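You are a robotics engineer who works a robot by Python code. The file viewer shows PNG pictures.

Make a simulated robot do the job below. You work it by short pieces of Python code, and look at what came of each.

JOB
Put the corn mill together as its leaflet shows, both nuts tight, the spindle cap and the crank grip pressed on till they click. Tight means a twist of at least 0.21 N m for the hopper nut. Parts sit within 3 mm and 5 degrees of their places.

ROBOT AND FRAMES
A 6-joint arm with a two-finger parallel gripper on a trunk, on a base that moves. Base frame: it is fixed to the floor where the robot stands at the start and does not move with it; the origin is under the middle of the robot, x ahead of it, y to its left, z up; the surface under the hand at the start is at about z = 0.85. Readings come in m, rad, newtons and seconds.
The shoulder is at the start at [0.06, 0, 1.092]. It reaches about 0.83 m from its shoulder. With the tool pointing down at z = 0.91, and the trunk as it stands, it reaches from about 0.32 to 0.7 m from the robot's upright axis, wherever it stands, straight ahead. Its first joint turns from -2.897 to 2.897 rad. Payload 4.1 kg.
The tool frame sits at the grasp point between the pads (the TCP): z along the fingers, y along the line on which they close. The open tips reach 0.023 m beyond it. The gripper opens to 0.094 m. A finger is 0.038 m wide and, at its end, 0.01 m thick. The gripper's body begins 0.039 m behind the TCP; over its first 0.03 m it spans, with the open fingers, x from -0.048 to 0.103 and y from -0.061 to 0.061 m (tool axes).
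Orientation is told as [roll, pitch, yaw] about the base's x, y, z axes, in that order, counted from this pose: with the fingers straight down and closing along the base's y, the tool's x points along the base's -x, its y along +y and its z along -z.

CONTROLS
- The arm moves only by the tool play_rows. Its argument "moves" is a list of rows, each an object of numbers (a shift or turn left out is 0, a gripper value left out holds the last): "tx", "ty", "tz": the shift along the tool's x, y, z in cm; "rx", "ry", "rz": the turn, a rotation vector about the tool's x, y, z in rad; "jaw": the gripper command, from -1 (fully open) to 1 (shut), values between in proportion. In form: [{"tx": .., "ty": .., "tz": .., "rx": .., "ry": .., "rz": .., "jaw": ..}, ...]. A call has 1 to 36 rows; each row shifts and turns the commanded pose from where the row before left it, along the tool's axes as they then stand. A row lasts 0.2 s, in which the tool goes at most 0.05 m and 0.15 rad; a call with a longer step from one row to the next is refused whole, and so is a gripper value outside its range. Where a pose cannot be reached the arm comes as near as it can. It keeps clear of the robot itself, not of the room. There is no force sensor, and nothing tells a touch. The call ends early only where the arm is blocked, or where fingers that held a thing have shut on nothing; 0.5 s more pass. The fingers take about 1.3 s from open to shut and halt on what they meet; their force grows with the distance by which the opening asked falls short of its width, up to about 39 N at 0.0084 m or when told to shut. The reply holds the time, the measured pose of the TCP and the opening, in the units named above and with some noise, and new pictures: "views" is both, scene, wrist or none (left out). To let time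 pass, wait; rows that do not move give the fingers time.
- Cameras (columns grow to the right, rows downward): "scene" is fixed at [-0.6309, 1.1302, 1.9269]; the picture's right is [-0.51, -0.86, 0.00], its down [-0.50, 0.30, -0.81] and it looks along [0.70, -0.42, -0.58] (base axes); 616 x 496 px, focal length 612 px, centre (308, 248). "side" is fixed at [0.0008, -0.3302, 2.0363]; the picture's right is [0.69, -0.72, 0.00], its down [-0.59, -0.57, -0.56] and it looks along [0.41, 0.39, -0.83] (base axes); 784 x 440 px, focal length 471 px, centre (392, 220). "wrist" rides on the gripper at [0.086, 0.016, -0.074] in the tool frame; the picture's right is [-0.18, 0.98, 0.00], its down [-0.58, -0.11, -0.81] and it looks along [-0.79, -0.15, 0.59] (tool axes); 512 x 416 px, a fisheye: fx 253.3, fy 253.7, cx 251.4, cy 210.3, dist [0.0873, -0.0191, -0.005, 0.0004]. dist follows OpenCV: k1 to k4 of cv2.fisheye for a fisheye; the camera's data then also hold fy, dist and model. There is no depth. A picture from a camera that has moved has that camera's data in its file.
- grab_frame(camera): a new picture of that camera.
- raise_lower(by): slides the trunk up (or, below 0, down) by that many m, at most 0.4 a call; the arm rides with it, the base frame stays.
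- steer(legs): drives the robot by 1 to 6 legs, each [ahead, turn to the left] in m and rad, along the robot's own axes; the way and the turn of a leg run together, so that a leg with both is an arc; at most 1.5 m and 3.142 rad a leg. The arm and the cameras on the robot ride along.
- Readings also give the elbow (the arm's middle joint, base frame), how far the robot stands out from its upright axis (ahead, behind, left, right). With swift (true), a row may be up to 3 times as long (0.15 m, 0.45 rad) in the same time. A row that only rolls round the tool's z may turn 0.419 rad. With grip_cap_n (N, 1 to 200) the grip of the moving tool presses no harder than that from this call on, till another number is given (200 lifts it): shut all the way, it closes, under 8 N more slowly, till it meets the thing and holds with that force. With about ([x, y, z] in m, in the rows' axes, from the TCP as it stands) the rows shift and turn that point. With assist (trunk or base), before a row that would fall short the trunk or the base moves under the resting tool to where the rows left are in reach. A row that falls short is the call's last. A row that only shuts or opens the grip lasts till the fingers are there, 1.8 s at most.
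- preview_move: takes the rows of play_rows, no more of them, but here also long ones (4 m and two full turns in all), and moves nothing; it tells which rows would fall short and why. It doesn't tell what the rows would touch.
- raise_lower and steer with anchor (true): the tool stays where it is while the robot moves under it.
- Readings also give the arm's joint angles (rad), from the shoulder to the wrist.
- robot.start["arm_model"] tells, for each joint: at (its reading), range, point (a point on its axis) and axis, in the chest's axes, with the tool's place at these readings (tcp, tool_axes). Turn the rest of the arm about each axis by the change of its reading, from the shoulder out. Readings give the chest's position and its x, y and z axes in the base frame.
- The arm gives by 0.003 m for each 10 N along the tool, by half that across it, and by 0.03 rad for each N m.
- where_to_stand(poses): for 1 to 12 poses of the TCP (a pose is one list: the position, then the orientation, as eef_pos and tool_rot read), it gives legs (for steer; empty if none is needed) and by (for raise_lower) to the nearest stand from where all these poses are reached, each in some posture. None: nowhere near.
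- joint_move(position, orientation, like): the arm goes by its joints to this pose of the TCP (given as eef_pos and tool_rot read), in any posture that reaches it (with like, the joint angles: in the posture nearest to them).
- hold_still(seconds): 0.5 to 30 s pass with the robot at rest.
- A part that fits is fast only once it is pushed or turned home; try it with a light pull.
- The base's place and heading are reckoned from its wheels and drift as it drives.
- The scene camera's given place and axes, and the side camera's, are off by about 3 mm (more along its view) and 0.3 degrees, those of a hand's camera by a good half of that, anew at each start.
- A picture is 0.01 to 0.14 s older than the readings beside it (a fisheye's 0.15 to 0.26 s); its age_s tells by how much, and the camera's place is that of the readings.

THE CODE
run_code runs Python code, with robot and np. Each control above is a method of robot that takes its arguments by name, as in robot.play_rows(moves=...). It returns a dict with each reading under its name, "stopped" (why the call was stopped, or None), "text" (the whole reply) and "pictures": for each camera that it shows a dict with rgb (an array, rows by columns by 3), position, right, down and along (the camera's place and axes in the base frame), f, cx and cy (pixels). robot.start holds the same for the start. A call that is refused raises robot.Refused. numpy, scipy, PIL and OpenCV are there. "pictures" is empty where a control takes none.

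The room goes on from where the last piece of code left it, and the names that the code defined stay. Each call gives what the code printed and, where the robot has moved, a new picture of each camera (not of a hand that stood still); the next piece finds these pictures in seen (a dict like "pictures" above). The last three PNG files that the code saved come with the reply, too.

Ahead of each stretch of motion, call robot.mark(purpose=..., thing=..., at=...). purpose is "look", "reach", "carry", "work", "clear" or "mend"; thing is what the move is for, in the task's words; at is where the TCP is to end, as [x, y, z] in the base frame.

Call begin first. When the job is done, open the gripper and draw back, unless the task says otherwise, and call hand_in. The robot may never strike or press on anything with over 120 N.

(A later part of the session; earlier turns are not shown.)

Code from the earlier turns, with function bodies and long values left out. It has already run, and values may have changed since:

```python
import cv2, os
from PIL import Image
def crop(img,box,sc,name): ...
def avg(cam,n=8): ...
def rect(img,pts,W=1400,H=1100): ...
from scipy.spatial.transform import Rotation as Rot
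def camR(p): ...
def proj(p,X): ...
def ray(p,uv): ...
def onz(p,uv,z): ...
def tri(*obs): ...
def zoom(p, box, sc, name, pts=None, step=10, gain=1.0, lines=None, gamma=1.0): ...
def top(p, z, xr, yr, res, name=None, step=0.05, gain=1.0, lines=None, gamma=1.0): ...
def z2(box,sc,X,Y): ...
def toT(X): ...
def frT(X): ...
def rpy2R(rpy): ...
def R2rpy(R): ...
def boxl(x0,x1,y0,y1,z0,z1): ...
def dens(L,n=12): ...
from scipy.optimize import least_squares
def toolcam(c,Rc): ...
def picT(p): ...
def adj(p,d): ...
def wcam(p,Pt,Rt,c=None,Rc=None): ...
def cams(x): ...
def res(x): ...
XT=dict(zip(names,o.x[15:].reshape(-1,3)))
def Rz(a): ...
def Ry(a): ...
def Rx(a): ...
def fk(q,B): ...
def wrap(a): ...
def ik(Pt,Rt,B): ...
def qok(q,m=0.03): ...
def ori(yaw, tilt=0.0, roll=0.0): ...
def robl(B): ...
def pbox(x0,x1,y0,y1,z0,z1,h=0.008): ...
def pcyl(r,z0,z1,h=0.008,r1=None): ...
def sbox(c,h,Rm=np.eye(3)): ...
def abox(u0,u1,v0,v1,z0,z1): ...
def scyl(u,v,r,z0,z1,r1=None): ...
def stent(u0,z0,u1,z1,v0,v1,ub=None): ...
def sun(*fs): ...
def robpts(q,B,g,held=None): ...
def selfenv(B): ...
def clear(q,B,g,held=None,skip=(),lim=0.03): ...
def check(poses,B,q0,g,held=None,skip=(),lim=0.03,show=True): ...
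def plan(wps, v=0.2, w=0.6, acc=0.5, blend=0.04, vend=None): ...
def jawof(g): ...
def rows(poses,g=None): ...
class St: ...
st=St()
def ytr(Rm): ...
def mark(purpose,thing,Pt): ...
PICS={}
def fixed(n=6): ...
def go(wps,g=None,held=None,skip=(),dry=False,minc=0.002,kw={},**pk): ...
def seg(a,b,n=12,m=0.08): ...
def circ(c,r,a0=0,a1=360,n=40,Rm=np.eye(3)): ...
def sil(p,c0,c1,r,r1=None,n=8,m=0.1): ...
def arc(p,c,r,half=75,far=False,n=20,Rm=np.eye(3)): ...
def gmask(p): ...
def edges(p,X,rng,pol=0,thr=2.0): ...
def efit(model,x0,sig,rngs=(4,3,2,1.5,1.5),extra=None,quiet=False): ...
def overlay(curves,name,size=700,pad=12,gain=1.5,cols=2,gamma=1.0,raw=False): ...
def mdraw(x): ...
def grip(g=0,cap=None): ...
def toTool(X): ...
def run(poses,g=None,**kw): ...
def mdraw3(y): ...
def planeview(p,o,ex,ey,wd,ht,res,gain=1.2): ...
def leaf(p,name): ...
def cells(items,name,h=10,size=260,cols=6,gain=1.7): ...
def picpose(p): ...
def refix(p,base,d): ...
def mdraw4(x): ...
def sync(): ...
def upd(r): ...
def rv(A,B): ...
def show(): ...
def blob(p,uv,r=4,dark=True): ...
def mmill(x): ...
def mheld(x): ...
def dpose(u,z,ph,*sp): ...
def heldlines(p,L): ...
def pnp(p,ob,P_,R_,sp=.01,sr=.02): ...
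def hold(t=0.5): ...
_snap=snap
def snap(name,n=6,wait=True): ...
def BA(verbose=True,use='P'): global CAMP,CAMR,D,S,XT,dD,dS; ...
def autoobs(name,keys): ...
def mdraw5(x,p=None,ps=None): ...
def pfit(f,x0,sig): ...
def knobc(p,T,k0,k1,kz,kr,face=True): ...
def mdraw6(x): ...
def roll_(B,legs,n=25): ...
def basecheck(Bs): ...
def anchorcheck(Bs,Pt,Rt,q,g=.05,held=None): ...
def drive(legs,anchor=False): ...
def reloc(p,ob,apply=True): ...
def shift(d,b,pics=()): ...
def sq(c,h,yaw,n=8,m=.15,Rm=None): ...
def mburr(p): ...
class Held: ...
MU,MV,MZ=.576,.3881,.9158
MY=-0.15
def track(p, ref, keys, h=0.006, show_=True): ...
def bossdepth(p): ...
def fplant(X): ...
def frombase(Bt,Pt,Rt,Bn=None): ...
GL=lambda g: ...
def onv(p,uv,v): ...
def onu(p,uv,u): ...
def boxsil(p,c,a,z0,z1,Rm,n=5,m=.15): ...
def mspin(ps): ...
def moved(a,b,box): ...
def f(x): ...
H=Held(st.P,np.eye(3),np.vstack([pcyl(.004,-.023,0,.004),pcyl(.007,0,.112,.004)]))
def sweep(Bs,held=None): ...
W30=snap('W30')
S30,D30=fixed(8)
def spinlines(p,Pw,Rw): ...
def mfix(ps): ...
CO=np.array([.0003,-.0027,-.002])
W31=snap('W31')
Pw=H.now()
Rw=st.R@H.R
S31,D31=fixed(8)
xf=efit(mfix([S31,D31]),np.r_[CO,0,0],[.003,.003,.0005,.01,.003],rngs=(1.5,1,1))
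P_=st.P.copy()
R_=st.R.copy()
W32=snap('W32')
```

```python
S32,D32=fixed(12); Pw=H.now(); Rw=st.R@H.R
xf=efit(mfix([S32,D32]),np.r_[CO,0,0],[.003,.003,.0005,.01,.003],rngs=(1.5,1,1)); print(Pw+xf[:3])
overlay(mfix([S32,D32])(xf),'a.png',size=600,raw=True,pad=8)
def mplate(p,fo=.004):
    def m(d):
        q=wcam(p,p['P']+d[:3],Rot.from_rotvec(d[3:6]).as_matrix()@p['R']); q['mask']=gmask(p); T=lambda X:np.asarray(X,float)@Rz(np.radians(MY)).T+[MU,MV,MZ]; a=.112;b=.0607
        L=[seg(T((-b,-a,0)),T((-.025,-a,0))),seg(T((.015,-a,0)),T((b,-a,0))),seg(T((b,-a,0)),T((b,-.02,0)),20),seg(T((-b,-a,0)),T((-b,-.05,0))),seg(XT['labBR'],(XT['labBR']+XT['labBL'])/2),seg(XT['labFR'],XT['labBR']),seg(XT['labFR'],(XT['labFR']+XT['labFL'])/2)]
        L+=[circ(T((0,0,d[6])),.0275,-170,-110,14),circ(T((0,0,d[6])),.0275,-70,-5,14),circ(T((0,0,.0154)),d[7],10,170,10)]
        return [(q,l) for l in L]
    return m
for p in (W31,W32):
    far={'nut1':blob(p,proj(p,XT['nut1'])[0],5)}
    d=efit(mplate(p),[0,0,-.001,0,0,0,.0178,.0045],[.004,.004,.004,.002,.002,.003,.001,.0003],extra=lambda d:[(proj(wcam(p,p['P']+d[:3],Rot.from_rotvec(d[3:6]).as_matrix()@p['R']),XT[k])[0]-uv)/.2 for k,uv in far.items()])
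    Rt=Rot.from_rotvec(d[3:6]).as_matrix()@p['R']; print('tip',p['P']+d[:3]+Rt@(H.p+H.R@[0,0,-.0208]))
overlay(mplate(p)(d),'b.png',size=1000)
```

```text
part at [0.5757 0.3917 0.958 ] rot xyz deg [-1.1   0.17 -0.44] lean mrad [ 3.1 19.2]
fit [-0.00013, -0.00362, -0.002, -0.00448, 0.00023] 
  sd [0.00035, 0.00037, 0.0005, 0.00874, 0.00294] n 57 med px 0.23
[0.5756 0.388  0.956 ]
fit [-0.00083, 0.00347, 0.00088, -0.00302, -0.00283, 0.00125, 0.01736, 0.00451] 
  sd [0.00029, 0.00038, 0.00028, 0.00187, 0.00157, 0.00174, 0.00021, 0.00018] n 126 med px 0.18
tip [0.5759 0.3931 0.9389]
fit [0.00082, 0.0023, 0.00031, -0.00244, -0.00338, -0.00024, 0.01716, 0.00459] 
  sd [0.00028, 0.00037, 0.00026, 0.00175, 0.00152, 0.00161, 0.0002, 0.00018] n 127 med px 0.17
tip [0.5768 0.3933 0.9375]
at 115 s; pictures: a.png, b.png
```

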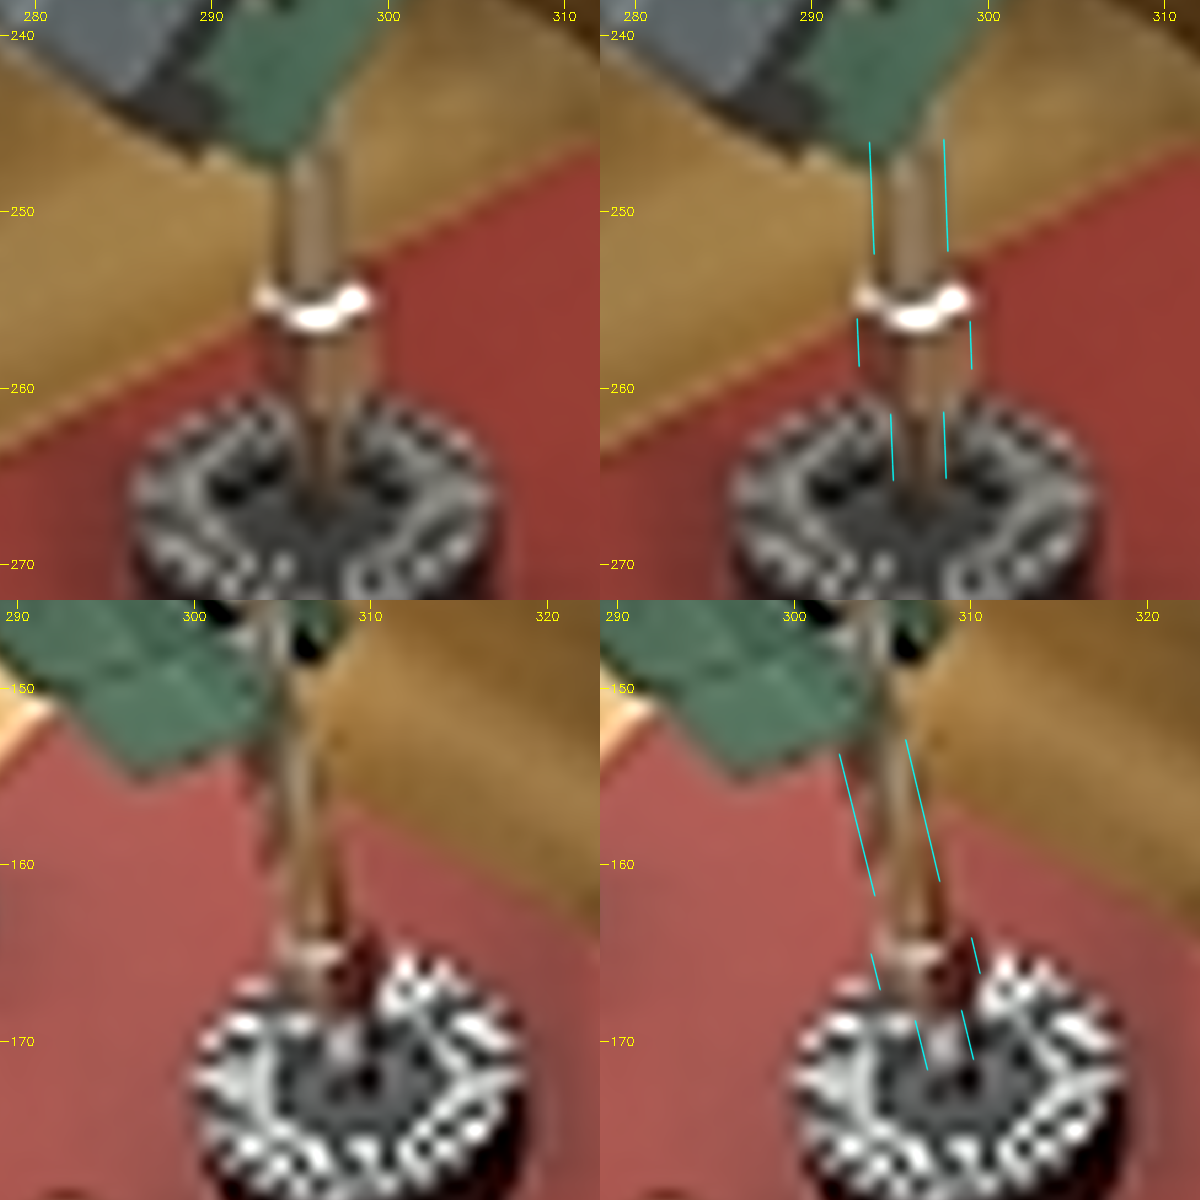

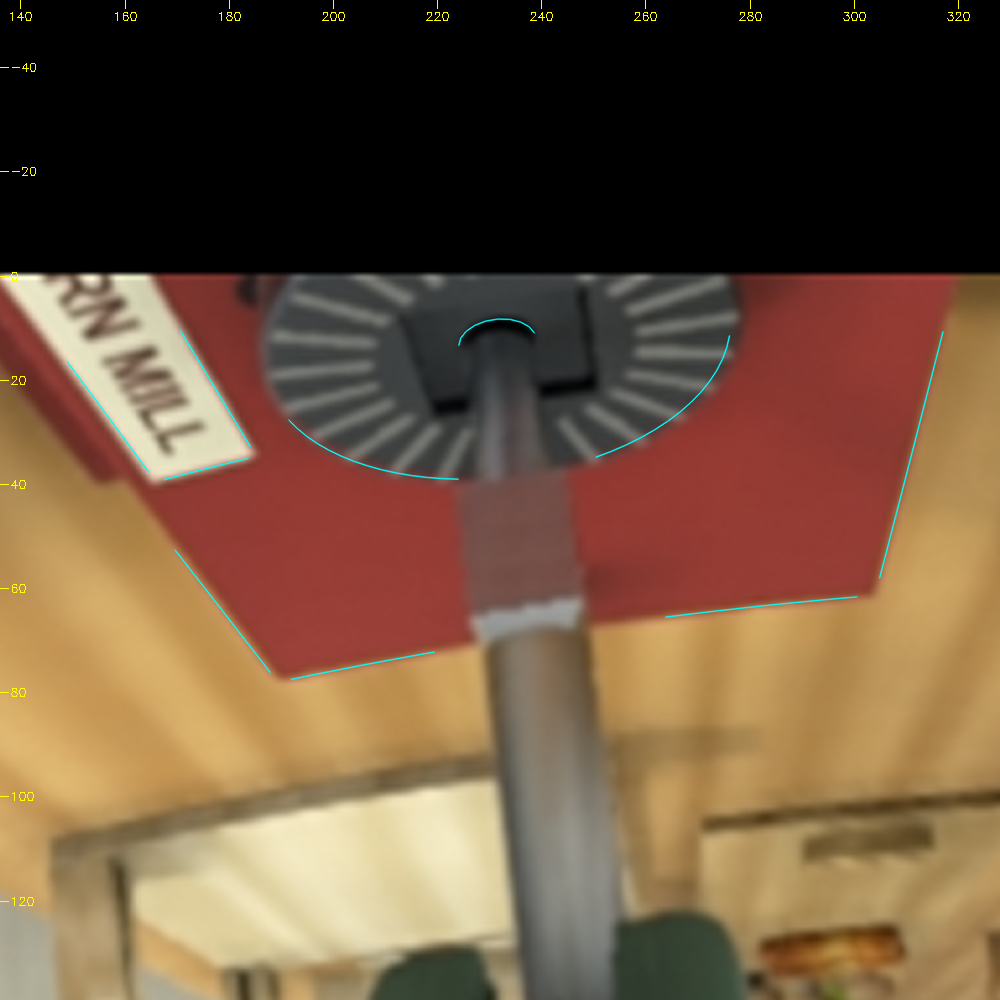

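```python
import inspect
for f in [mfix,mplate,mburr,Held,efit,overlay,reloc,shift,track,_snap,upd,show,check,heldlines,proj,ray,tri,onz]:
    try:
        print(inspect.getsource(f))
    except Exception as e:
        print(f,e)
print(H.now(), st.off, st.yaw)
```

```text
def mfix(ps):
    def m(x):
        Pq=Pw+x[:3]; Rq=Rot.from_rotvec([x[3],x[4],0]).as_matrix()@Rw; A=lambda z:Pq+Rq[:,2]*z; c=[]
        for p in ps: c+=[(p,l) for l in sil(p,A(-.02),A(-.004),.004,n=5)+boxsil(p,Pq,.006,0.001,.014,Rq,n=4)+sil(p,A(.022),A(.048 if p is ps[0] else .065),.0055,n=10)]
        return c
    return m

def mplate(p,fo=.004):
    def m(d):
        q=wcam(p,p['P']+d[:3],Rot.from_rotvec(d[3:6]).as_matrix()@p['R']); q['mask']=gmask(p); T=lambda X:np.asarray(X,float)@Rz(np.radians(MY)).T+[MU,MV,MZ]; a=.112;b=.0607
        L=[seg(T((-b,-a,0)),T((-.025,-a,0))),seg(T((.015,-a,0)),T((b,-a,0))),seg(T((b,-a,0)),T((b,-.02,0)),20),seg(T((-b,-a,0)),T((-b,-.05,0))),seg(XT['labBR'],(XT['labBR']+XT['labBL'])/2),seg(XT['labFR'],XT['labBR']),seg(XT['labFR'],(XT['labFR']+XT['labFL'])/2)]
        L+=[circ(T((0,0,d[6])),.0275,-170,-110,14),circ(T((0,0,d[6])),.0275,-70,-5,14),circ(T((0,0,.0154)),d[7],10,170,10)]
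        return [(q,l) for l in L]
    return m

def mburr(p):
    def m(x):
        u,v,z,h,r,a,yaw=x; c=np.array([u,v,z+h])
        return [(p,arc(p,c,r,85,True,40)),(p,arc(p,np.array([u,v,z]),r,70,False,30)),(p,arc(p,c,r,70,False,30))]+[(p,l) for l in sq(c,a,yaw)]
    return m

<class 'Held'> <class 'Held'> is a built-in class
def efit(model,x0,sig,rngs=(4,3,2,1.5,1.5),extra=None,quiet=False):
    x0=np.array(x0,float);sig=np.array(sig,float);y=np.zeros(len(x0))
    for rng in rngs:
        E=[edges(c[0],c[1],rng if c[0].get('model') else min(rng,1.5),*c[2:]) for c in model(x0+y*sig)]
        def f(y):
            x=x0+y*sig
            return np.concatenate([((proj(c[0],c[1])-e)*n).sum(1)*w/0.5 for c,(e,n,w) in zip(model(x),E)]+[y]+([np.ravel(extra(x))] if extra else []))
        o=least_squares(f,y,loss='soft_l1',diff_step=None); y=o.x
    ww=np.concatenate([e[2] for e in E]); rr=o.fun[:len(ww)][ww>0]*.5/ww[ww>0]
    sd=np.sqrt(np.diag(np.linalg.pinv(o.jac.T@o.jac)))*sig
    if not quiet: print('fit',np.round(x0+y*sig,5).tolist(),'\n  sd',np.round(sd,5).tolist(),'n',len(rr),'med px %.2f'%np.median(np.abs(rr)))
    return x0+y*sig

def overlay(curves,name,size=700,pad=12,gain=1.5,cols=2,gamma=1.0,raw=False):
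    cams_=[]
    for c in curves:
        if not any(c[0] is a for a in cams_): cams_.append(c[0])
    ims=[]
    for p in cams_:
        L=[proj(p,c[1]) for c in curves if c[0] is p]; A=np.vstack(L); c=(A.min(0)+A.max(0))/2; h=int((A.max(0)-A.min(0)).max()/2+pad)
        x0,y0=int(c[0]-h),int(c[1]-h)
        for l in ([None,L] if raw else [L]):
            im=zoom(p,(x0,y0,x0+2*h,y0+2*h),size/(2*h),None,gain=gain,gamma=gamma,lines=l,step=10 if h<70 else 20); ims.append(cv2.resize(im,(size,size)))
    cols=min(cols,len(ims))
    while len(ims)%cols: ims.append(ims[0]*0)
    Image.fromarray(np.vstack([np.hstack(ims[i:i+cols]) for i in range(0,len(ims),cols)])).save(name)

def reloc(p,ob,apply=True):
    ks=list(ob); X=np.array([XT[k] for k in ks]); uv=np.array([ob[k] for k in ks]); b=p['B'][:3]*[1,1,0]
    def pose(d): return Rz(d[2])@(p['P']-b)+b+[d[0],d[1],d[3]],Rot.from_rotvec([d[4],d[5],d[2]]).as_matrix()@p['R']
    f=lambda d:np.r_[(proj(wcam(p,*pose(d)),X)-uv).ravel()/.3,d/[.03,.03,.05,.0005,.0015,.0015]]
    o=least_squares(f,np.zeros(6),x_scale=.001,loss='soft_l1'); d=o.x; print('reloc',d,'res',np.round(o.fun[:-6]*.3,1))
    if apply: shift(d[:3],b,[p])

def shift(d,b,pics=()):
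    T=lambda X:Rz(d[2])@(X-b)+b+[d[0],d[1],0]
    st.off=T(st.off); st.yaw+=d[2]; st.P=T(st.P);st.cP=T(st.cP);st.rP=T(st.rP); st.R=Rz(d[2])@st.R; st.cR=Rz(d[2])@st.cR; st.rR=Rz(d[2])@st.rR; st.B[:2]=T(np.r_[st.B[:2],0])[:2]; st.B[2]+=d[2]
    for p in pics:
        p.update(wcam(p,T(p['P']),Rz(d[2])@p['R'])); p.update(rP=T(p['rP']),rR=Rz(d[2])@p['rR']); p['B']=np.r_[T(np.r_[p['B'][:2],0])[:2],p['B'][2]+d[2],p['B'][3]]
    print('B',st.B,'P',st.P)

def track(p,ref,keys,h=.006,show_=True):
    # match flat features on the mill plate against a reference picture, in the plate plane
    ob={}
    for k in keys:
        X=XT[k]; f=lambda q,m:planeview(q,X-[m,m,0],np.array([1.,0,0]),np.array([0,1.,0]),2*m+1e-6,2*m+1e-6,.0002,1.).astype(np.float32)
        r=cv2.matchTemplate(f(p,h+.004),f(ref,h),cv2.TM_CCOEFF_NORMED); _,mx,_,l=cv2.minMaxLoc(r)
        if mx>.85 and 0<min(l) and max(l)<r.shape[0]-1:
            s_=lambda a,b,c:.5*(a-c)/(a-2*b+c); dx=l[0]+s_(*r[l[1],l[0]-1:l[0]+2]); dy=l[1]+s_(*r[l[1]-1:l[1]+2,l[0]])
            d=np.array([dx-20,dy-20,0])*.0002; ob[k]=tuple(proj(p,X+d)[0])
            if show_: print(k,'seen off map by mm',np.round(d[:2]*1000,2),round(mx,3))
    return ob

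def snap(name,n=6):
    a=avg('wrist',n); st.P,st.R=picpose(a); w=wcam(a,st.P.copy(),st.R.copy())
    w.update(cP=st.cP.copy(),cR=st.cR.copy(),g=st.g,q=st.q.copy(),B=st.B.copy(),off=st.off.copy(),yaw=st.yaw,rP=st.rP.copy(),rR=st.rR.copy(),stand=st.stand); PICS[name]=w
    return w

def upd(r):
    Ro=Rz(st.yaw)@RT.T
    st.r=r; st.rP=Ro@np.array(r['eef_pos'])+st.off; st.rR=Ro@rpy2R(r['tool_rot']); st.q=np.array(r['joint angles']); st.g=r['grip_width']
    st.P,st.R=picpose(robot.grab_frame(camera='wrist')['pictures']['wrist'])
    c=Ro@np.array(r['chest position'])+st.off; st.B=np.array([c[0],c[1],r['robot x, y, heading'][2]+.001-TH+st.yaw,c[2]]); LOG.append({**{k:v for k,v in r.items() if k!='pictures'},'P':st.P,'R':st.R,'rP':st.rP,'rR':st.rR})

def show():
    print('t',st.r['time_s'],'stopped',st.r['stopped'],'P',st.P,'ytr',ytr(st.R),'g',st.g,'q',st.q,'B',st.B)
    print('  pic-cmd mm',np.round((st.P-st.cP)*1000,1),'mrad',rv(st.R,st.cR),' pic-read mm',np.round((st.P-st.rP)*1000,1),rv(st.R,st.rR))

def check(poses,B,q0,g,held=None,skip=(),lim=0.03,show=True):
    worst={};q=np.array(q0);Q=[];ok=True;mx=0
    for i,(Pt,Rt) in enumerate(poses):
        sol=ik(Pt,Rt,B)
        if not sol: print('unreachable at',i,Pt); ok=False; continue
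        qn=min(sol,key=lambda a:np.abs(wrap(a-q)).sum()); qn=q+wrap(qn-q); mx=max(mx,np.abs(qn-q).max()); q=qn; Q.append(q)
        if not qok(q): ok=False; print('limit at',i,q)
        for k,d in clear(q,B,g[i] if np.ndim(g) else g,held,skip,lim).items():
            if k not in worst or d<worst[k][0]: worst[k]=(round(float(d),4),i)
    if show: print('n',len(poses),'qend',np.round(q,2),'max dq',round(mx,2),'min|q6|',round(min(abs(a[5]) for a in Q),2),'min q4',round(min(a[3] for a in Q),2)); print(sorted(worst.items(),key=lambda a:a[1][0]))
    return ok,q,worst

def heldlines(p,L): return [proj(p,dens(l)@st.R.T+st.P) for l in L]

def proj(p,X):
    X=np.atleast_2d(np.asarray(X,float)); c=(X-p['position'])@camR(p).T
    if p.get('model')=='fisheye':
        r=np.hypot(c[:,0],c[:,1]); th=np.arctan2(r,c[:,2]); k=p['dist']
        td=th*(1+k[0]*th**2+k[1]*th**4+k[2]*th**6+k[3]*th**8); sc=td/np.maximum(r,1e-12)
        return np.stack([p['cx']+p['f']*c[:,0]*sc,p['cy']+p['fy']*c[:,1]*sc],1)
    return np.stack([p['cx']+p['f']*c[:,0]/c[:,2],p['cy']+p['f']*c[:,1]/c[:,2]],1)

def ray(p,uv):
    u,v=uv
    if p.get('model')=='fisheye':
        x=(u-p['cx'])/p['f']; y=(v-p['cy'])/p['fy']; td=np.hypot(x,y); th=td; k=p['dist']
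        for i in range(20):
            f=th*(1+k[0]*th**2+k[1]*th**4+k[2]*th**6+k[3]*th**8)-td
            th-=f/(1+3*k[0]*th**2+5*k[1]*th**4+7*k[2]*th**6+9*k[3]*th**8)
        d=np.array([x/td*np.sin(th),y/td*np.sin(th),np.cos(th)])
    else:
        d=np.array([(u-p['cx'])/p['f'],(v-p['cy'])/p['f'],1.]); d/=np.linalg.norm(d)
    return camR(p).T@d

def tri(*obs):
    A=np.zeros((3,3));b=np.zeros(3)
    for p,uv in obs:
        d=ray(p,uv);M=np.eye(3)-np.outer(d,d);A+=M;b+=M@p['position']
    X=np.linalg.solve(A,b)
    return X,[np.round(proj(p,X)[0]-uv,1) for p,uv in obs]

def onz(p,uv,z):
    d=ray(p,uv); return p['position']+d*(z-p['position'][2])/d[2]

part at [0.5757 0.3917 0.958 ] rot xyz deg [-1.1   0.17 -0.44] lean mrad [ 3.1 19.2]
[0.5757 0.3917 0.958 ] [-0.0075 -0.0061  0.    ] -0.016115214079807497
at 115 s; pictures: none, as the robot has not moved
```

```python
w=_snap('W33',10); S,D=fixed(12)
Image.fromarray(w['rgb']).resize((1024,832),Image.BICUBIC).save('a.png')
c=proj(w,[MU,MV,.935])[0]; print(c)
zoom(w,(c[0]-45,c[1]-45,c[0]+45,c[1]+45),10,'b.png',gain=1.4)
ims=[]
for p in (S,D):
    c=proj(p,[MU,MV,.975])[0]; ims.append(zoom(p,(c[0]-35,c[1]-35,c[0]+35,c[1]+35),10,None,gain=1.3))
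Image.fromarray(np.hstack([cv2.resize(i,(700,700)) for i in ims])).save('c.png')
```

```text
[233.4963  15.7064]
at 115 s; pictures: a.png, b.png, c.png
```

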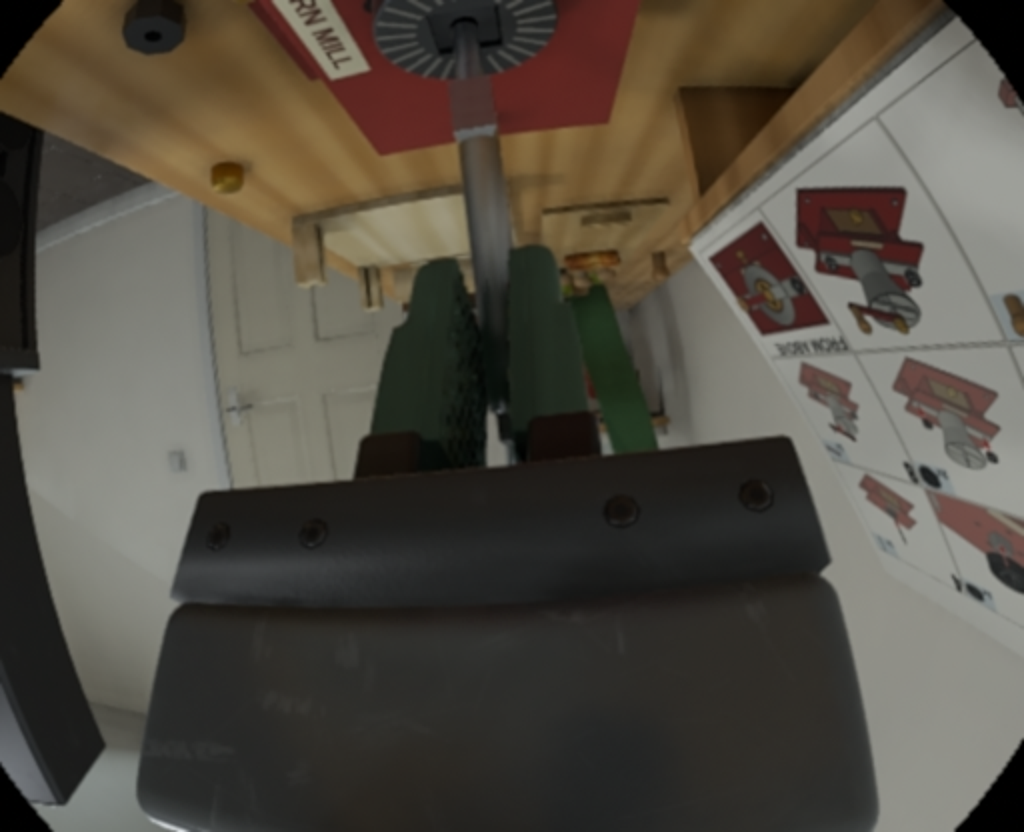

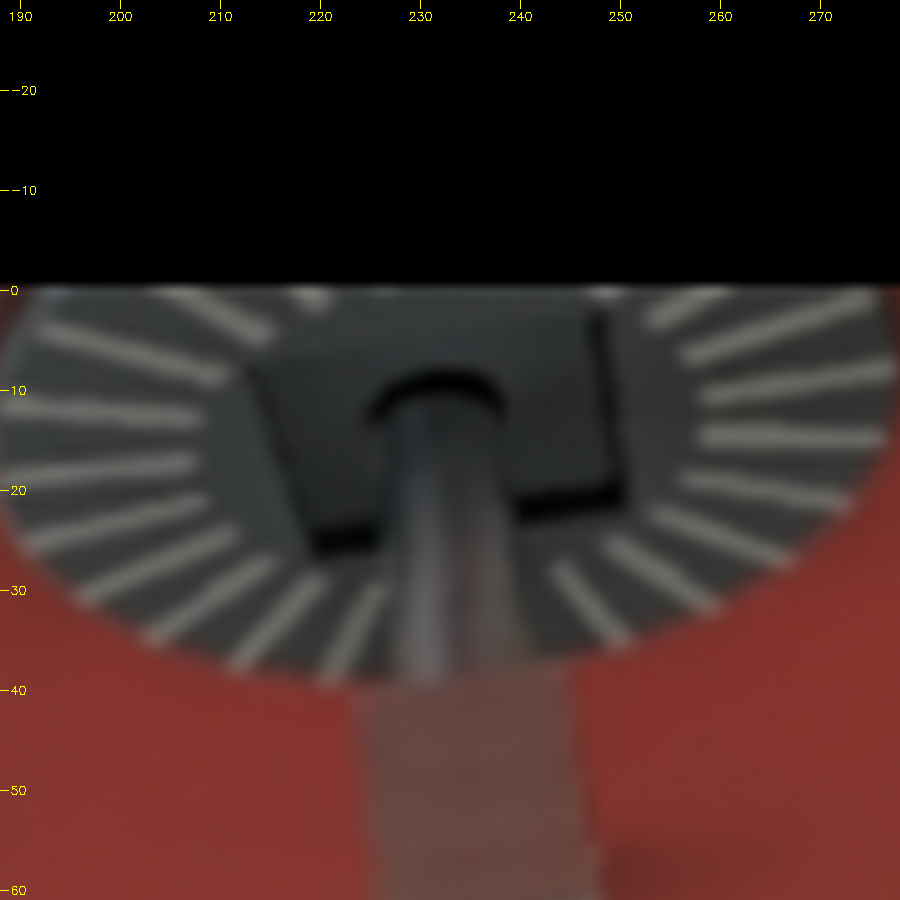

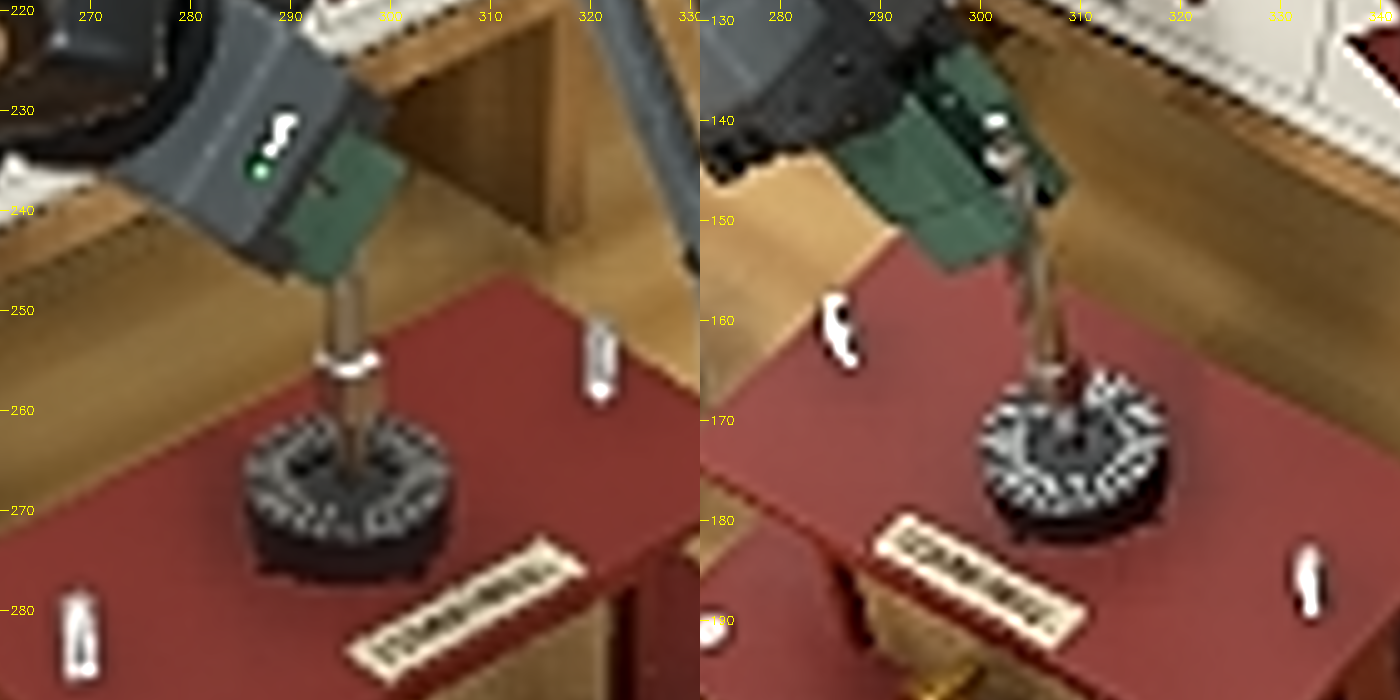

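```python
ims=[]
for k in ['W30','W31','W32','W33']:
    p=PICS[k]; print(k,p['P'],p['cP'],ytr(p['R']),p['position'])
    ims.append(zoom(p,(205,-5,260,45),12,None,gain=2.5))
Image.fromarray(np.vstack([np.hstack(ims[:2]),np.hstack(ims[2:])])).save('a.png')
print(P_,ytr(R_),ytr(st.cR))
```

```text
W30 [0.5708 0.4144 1.0531] [0.5748 0.4249 1.0529] [-85.96  40.    -0.19] [0.58   0.5283 1.0547]
W31 [0.5753 0.4087 1.0437] [0.5746 0.4096 1.0444] [-85.88  40.05  -0.11] [0.5843 0.5227 1.0452]
W32 [0.5749 0.412  1.0425] [0.5758 0.4087 1.0327] [-86.32  41.15  -0.39] [0.5852 0.5259 1.0419]
W33 [0.5749 0.412  1.0425] [0.5758 0.4087 1.0327] [-86.32  41.15  -0.39] [0.5852 0.5259 1.0419]
[0.5753 0.4087 1.0437] [-85.88  40.05  -0.11] [-85.88  40.05  -0.11]
at 115 s; pictures: a.png
```

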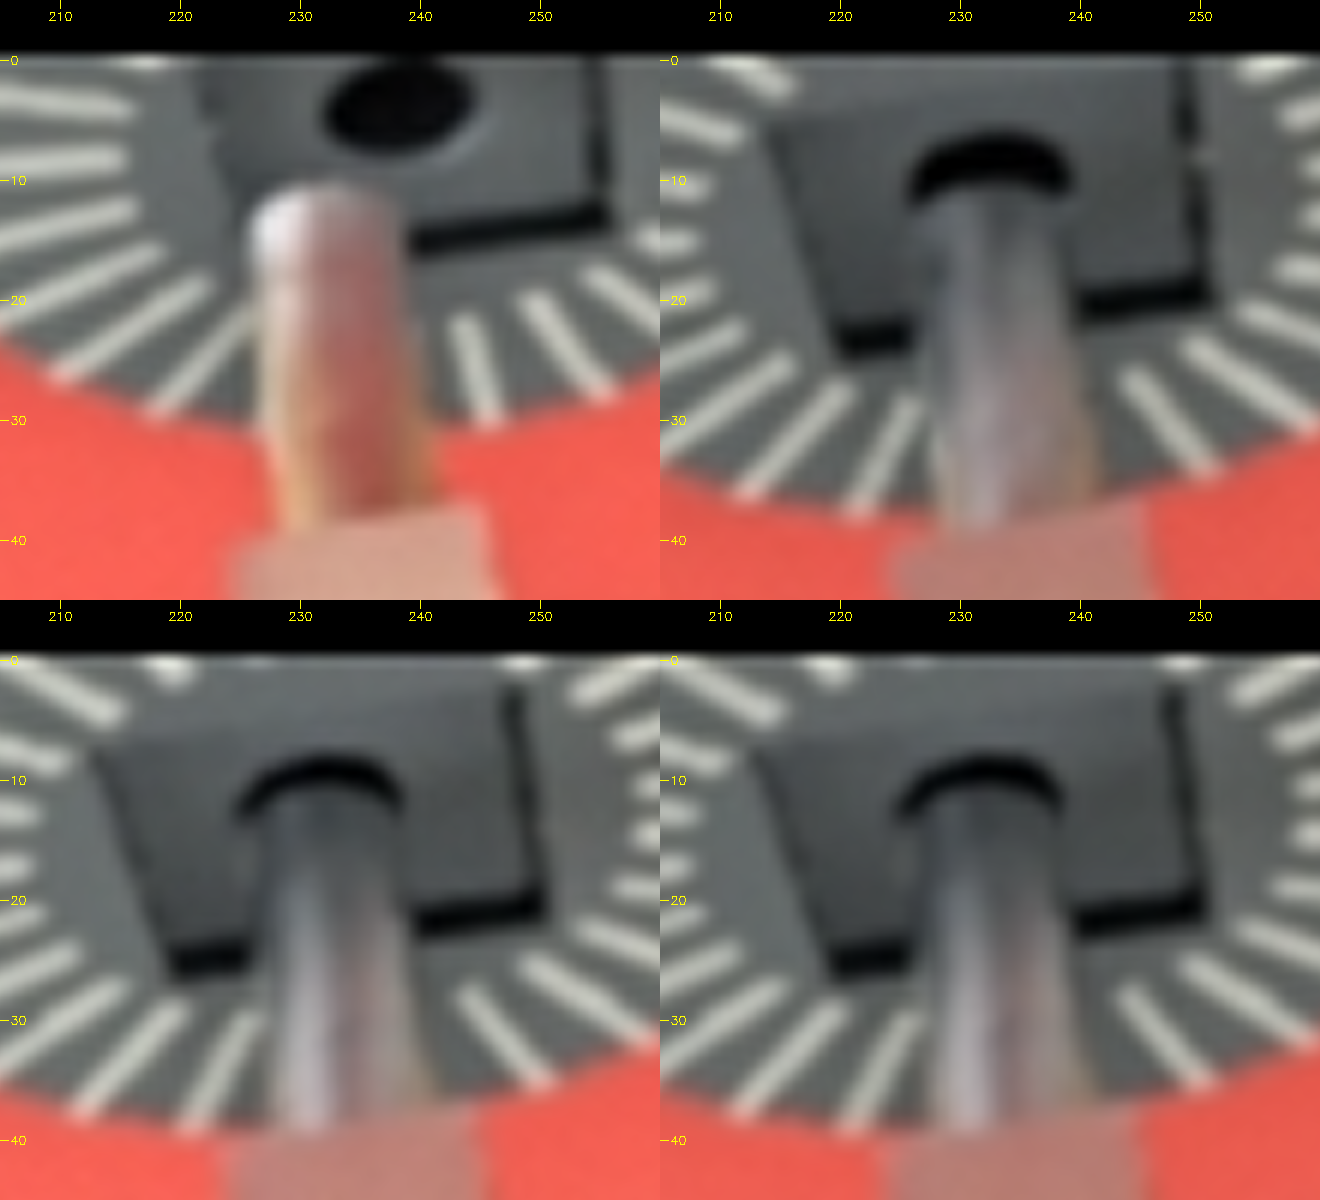

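```python
Pn=P_+[0,.0035,.001]
mark('carry','spindle',Pn-[0,0,.025])
go([(st.cP+[0,0,.009],R_),(Pn,R_)],v=.04,blend=.003,skip=('boss','mill','studs'))
w=snap('W34'); show(); H.now()
zoom(w,(205,-5,260,45),12,'a.png',gain=2.5)
```

```text
n 4 qend [ 1.32  0.46  0.    2.   -0.99  0.87  2.18] max dq 0.04 min|q6| 0.85 min q4 2.0
[]
t 115.6 stopped None P [0.5753 0.4144 1.0448] ytr [-86.41  40.02  -0.11] g 0.0108 q [ 1.314  0.456  0.     1.998 -0.974  0.883  2.182] B [0.1391 0.4894 1.2695 1.1549]
  pic-cmd mm [0.  2.3 0.1] mrad [ 0.6 -0.  -9.2]  pic-read mm [ 0.9  0.3 -0.6] [-2.3 -2.5  2.3]
t 116.1 stopped None P [0.5754 0.4143 1.0447] ytr [-86.43  40.01  -0.1 ] g 0.0108 q [ 1.314  0.457  0.     1.998 -0.974  0.883  2.182] B [0.1392 0.4893 1.2695 1.155 ]
  pic-cmd mm [0.2 2.1 0. ] mrad [ 0.7 -0.1 -9.4]  pic-read mm [ 0.9  0.3 -0.6] [-2.2 -2.6  3.1]
part at [0.5765 0.3956 0.9598] rot xyz deg [ 0.05  0.02 -0.36] lean mrad [ 0.4 -0.8]
at 116 s; pictures: scene, wrist, side, a.png
```

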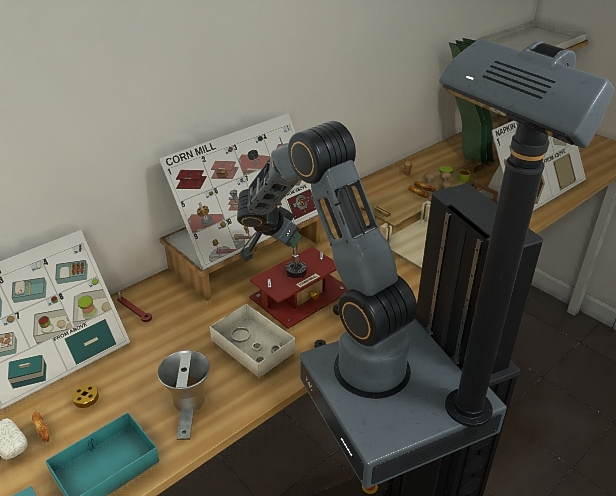

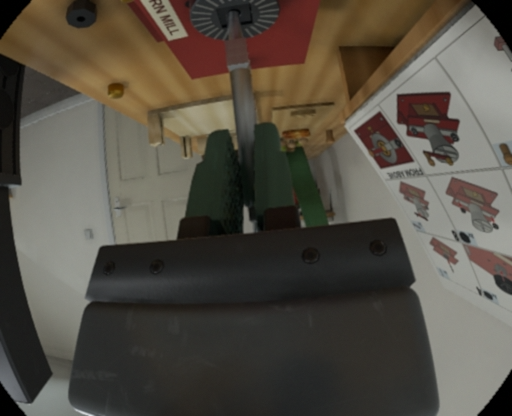

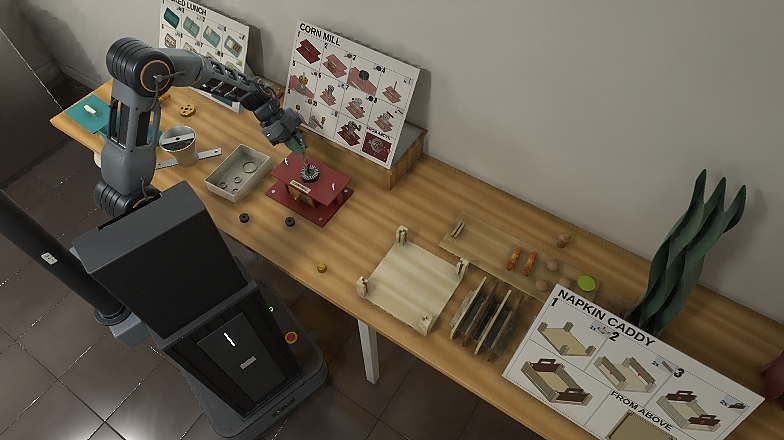

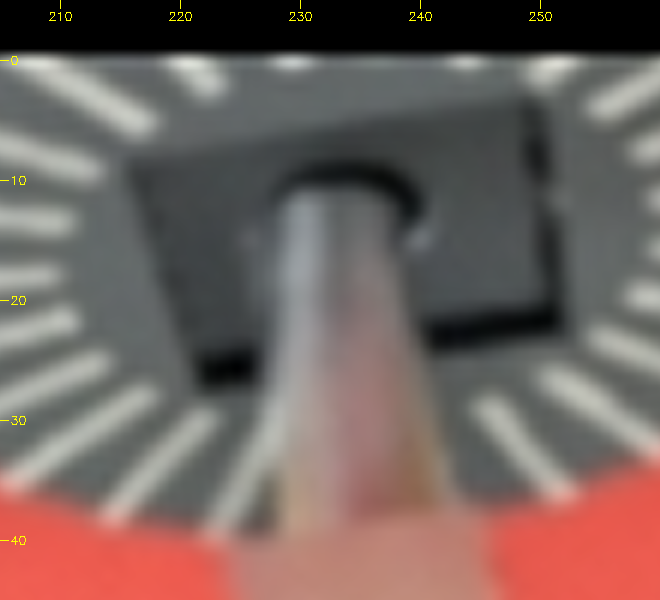

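```python
def gray(p): return cv2.cvtColor(np.clip(p.get('fl',p['rgb']).astype(np.float32)*1.6,0,255).astype(np.uint8),cv2.COLOR_RGB2GRAY)
def onplane(p,uv,X0,n):
    d=ray(p,uv); return p['position']+d*((np.array(X0)-p['position'])@n)/(d@n)
nl=np.cross([0,1,0],[.152,0,.26]); nl=nl/np.linalg.norm(nl)
ref=PICS['W33']
regs=[((192,6,218,36),lambda uv:onz(ref,uv,.9332)),((250,6,276,34),lambda uv:onz(ref,uv,.9332)),((145,6,186,42),lambda uv:onz(ref,uv,MZ)),((184,68,200,84),lambda uv:onz(ref,uv,MZ)),((297,52,313,68),lambda uv:onz(ref,uv,MZ)),((60,6,100,32),lambda uv:onz(ref,uv,.866)),((100,78,128,100),lambda uv:onz(ref,uv,.86)),((360,90,490,260),lambda uv:onplane(ref,uv,(.7,.4,.96),nl)),((78,185,135,240),lambda uv:ref['position']+ray(ref,uv)*3)]
pts=[];Xs=[]
for (x0,y0,x1,y1),f in regs:
    m=np.zeros((416,512),np.uint8); m[y0:y1,x0:x1]=1
    c=cv2.goodFeaturesToTrack(gray(ref),max(2,int((x1-x0)*(y1-y0)/250)),.2,4,mask=m)
    for a in c[:30,0]: pts.append(a);Xs.append(f(a))
pts=np.float32(pts);Xs=np.array(Xs)
def relpose(p,ref,pts,Xs):
    g0=np.float32(proj(p,Xs)); n,s,e=cv2.calcOpticalFlowPyrLK(gray(ref),gray(p),pts,g0.copy(),winSize=(9,9),maxLevel=1,flags=cv2.OPTFLOW_USE_INITIAL_FLOW); k=(s[:,0]>0)&(n[:,1]>5)
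    f=lambda d:((proj(wcam(p,p['P']+d[:3],Rot.from_rotvec(d[3:]).as_matrix()@p['R']),Xs[k])-n[k])/.15).ravel()
    o=least_squares(f,np.zeros(6),x_scale=.001,loss='cauchy'); sd=np.sqrt(np.diag(np.linalg.inv(o.jac.T@o.jac)))
    print('true-pic mm/mrad',np.round(o.x*1000,2),'sd',np.round(sd*1000,2),k.sum(),np.median(np.abs(o.fun))*.15)
    return p['P']+o.x[:3],Rot.from_rotvec(o.x[3:]).as_matrix()@p['R']
tipw=np.array([.5757,.3917,.936]); tipT=ref['R'].T@(tipw-ref['P'])
for k in ['W30','W31','W32','W34']:
    p=PICS[k]; Pt,Rt=relpose(p,ref,pts,Xs); print(k,'tip shift true',np.round((Pt+Rt@tipT-tipw)*1000,2),'pic',np.round((p['P']+p['R']@tipT-tipw)*1000,2),'read',np.round((p['rP']+p['rR']@tipT-tipw)*1000,2),'cmd',np.round((p['cP']+p['cR']@tipT-tipw)*1000,2))
```

```text
true-pic mm/mrad [-0.46  1.22  0.09 -3.36  0.74  0.07] sd [0.11 0.08 0.09 0.46 0.28 0.42] 50 0.13599039750147313
W30 tip shift true [-4.37  5.34 10.35] pic [-3.83  4.48 10.2 ] read [-2.22  4.67  9.99] cmd [ 0.38 14.87 10.02]
true-pic mm/mrad [-1.19  1.33  0.68 -0.75  1.88 -0.92] sd [0.06 0.06 0.06 0.51 0.25 0.33] 54 0.06292630124409015
W31 tip shift true [-0.6  -0.06  1.49] pic [ 0.81 -1.3   0.8 ] read [ 0.9  -0.48  1.39] cmd [ 0.08 -0.43  1.52]
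true-pic mm/mrad [-0.02  0.17  0.07 -0.25  0.22 -0.28] sd [0.09 0.06 0.07 0.41 0.29 0.4 ] 55 0.13191147916030843
W32 tip shift true [-0.05  0.14  0.07] pic [ 0. -0. -0.] read [-0.22  0.01  0.41] cmd [  1.31  -1.3  -10.2 ]
true-pic mm/mrad [-1.45  0.02  0.79 -1.76  2.47 -0.48] sd [0.07 0.06 0.06 0.37 0.24 0.34] 55 0.05183131248665518
W34 tip shift true [-0.88  4.23  2.62] pic [0.84 4.4  1.8 ] read [-0.36  4.35  2.39] cmd [0.81 2.2  1.8 ]
at 116 s; pictures: none, as the robot has not moved
```

```python
go([(Pn+[0,0,-.007],R_)],v=.015,skip=('boss','mill','studs'))
w=snap('W35'); show(); H.now()
p=w; Pt,Rt=relpose(p,ref,pts,Xs); print('tip shift true',np.round((Pt+Rt@tipT-tipw)*1000,2),'cmd',np.round((p['cP']+p['cR']@tipT-tipw)*1000,2))
zoom(w,(205,-5,260,45),12,'a.png',gain=2.5)
```

```text
n 4 qend [ 1.32  0.47  0.    2.   -1.    0.86  2.2 ] max dq 0.01 min|q6| 0.86 min q4 2.0
[]
t 117.0 stopped None P [0.5737 0.4144 1.041 ] ytr [-86.46  40.55  -0.33] g 0.0108 q [ 1.307  0.469  0.     1.998 -0.986  0.888  2.203] B [0.1396 0.4898 1.2695 1.1551]
  pic-cmd mm [-1.6  2.3  3.3] mrad [ -8.9   2.3 -12.5]  pic-read mm [-1.1 -1.2 -0.8] [ 1.3 -1.6 -1.1]
t 117.5 stopped None P [0.5738 0.4145 1.041 ] ytr [-86.48  40.55  -0.33] g 0.0107 q [ 1.306  0.468  0.     1.997 -0.986  0.89   2.201] B [0.1396 0.4897 1.2695 1.1549]
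  pic-cmd mm [-1.5  2.3  3.3] mrad [ -8.9   2.3 -12.8]  pic-read mm [-1.1 -1.1 -0.8] [ 1.3 -1.6 -1.4]
part at [0.5745 0.395  0.9563] rot xyz deg [-0.5   0.16 -0.55] lean mrad [2.9 8.8]
true-pic mm/mrad [-0.11  1.48  1.68 -2.35  1.55  1.37] sd [0.06 0.06 0.07 0.48 0.26 0.3 ] 55 0.07718116331868431
tip shift true [-1.41  4.79  0.03] cmd [ 0.81  2.2  -5.2 ]
at 117 s; pictures: scene, wrist, side, a.png
```

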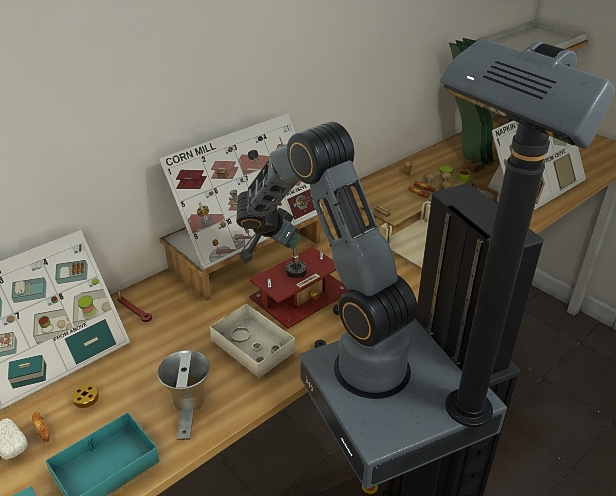

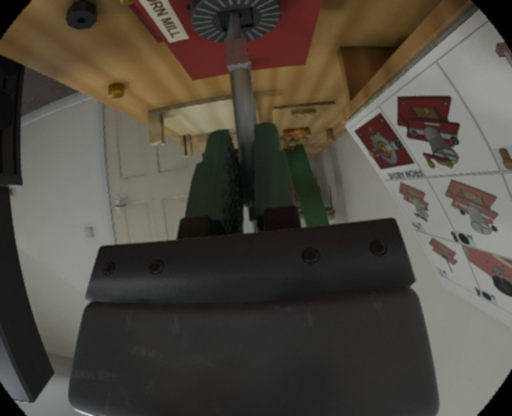

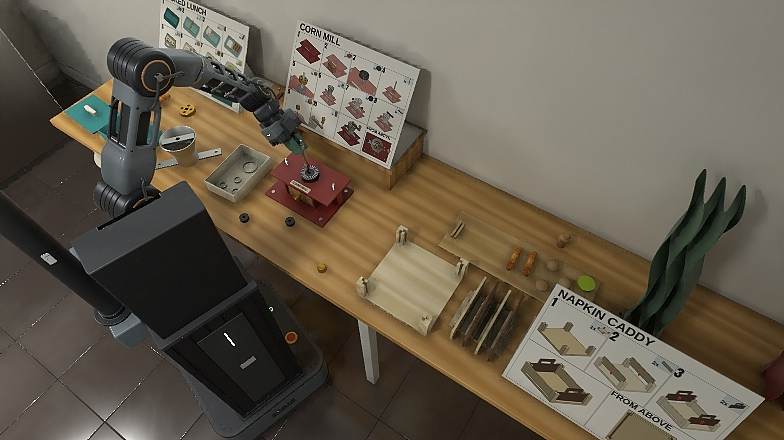

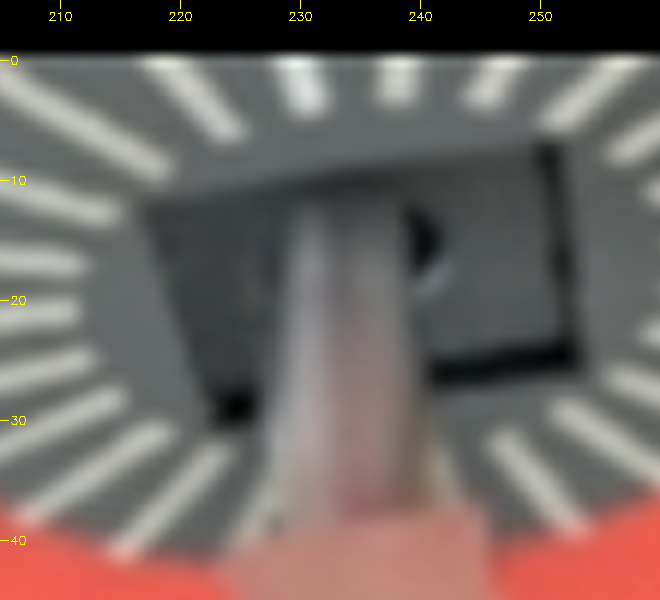

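```python
def tipnow(n):
    w=snap(n); show(); p=w; Pt,Rt=relpose(p,ref,pts,Xs); print('tip shift true',np.round((Pt+Rt@tipT-tipw)*1000,2),'cmd',np.round((p['cP']+p['cR']@tipT-tipw)*1000,2),ytr(Rt))
    zoom(w,(205,-5,260,65),12,'a.png',gain=2.5); return w
go([(st.cP+[.0012,-.002,.0012],R_)],v=.004,skip=('boss','mill','studs'))
w=tipnow('W36')
```

```text
n 5 qend [ 1.33  0.47  0.    2.   -1.    0.86  2.2 ] max dq 0.03 min|q6| 0.86 min q4 2.0
[]
t 118.4 stopped None P [0.5751 0.4134 1.0414] ytr [-86.35  40.09  -0.26] g 0.0107 q [ 1.312  0.468  0.     1.995 -0.979  0.883  2.189] B [0.1397 0.49   1.2695 1.1548]
  pic-cmd mm [-1.3  3.3  2.5] mrad [-0.8  1.9 -9.8]  pic-read mm [-2.6 -1.  -1.9] [-0.6 -2.7  1.6]
t 118.9 stopped None P [0.5751 0.4132 1.0414] ytr [-86.34  40.04  -0.24] g 0.0107 q [ 1.312  0.468  0.     1.995 -0.979  0.881  2.189] B [0.1397 0.4899 1.2695 1.1549]
  pic-cmd mm [-1.3  3.1  2.5] mrad [ 0.1  1.7 -9.5]  pic-read mm [-2.6 -1.  -1.9] [ 1.3 -1.3 -0.3]
true-pic mm/mrad [-0.43  1.19  1.43 -2.61  1.36 -0.06] sd [0.06 0.05 0.06 0.36 0.23 0.31] 55 0.05033270172839366
tip shift true [-0.27  4.19 -0.03] cmd [ 2.01  0.2  -4.  ] [-86.27  40.18  -0.36]
at 119 s; pictures: scene, wrist, side, a.png
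```

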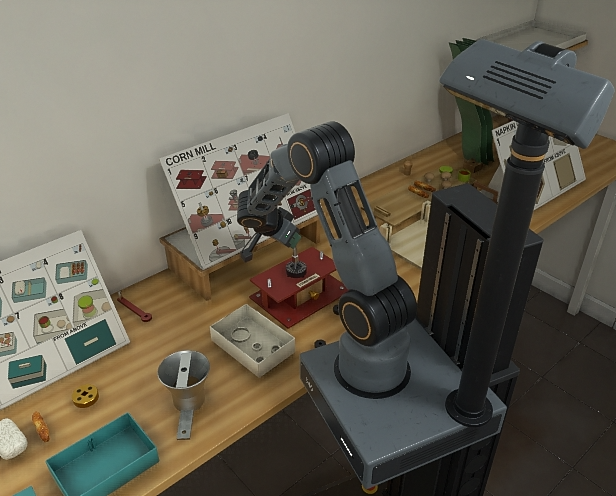

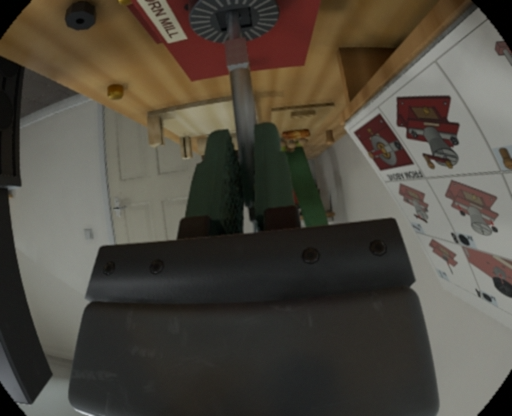

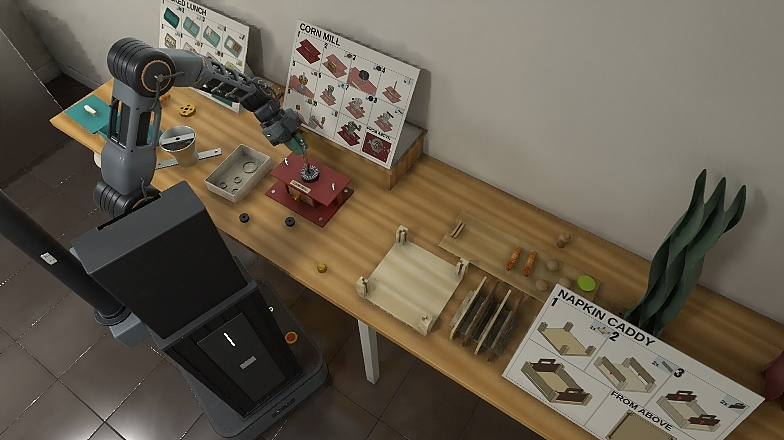

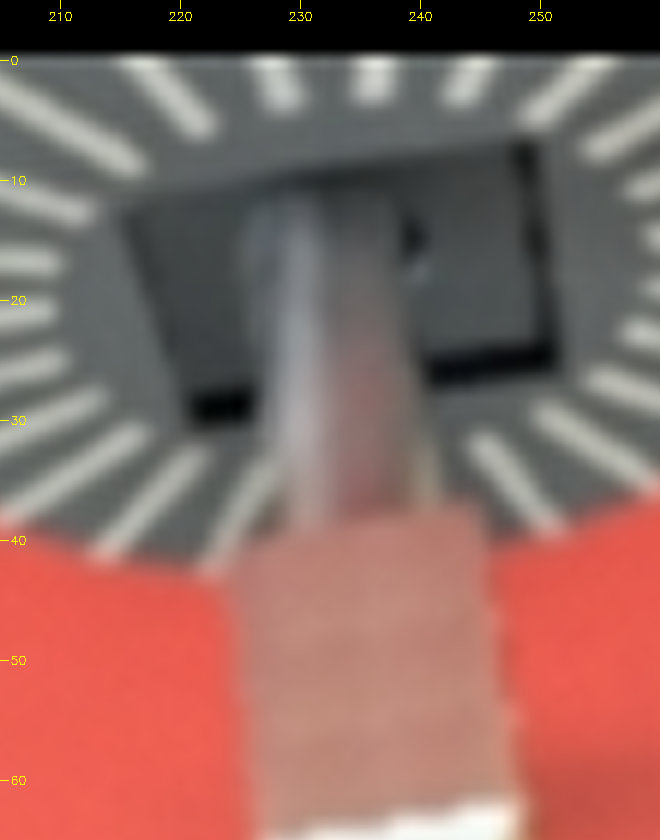

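```python
go([(st.cP+[.0002,-.002,.0003],R_)],v=.004,skip=('boss','mill','studs'))
w=tipnow('W37')
```

```text
n 4 qend [ 1.33  0.47  0.    2.   -1.    0.86  2.19] max dq 0.02 min|q6| 0.86 min q4 2.0
[]
t 119.7 stopped None P [0.5761 0.411  1.0428] ytr [-86.5   39.95  -0.14] g 0.0107 q [ 1.321  0.468  0.     1.991 -0.976  0.876  2.182] B [0.1397 0.4899 1.2695 1.1549]
  pic-cmd mm [-0.6  2.8  3.7] mrad [  1.8   0.4 -11. ]  pic-read mm [-0.  -0.7  0.6] [-3.1 -2.2 -0.5]
t 120.2 stopped None P [0.5761 0.411  1.0428] ytr [-86.52  39.98  -0.11] g 0.0107 q [ 1.321  0.468  0.     1.993 -0.977  0.876  2.182] B [0.1397 0.49   1.2695 1.1549]
  pic-cmd mm [-0.6  2.8  3.7] mrad [  1.2  -0.  -11.1]  pic-read mm [-0.  -0.7  0.6] [-0.6 -4.   1.6]
true-pic mm/mrad [-0.95  1.08 -0.07 -0.24  2.05  1.36] sd [0.05 0.06 0.06 0.42 0.23 0.28] 55 0.061070526433866235
tip shift true [ 0.29  2.19 -0.13] cmd [ 2.21 -1.8  -3.7 ] [-86.35  39.99  -0.26]
at 120 s; pictures: scene, wrist, side, a.png
```

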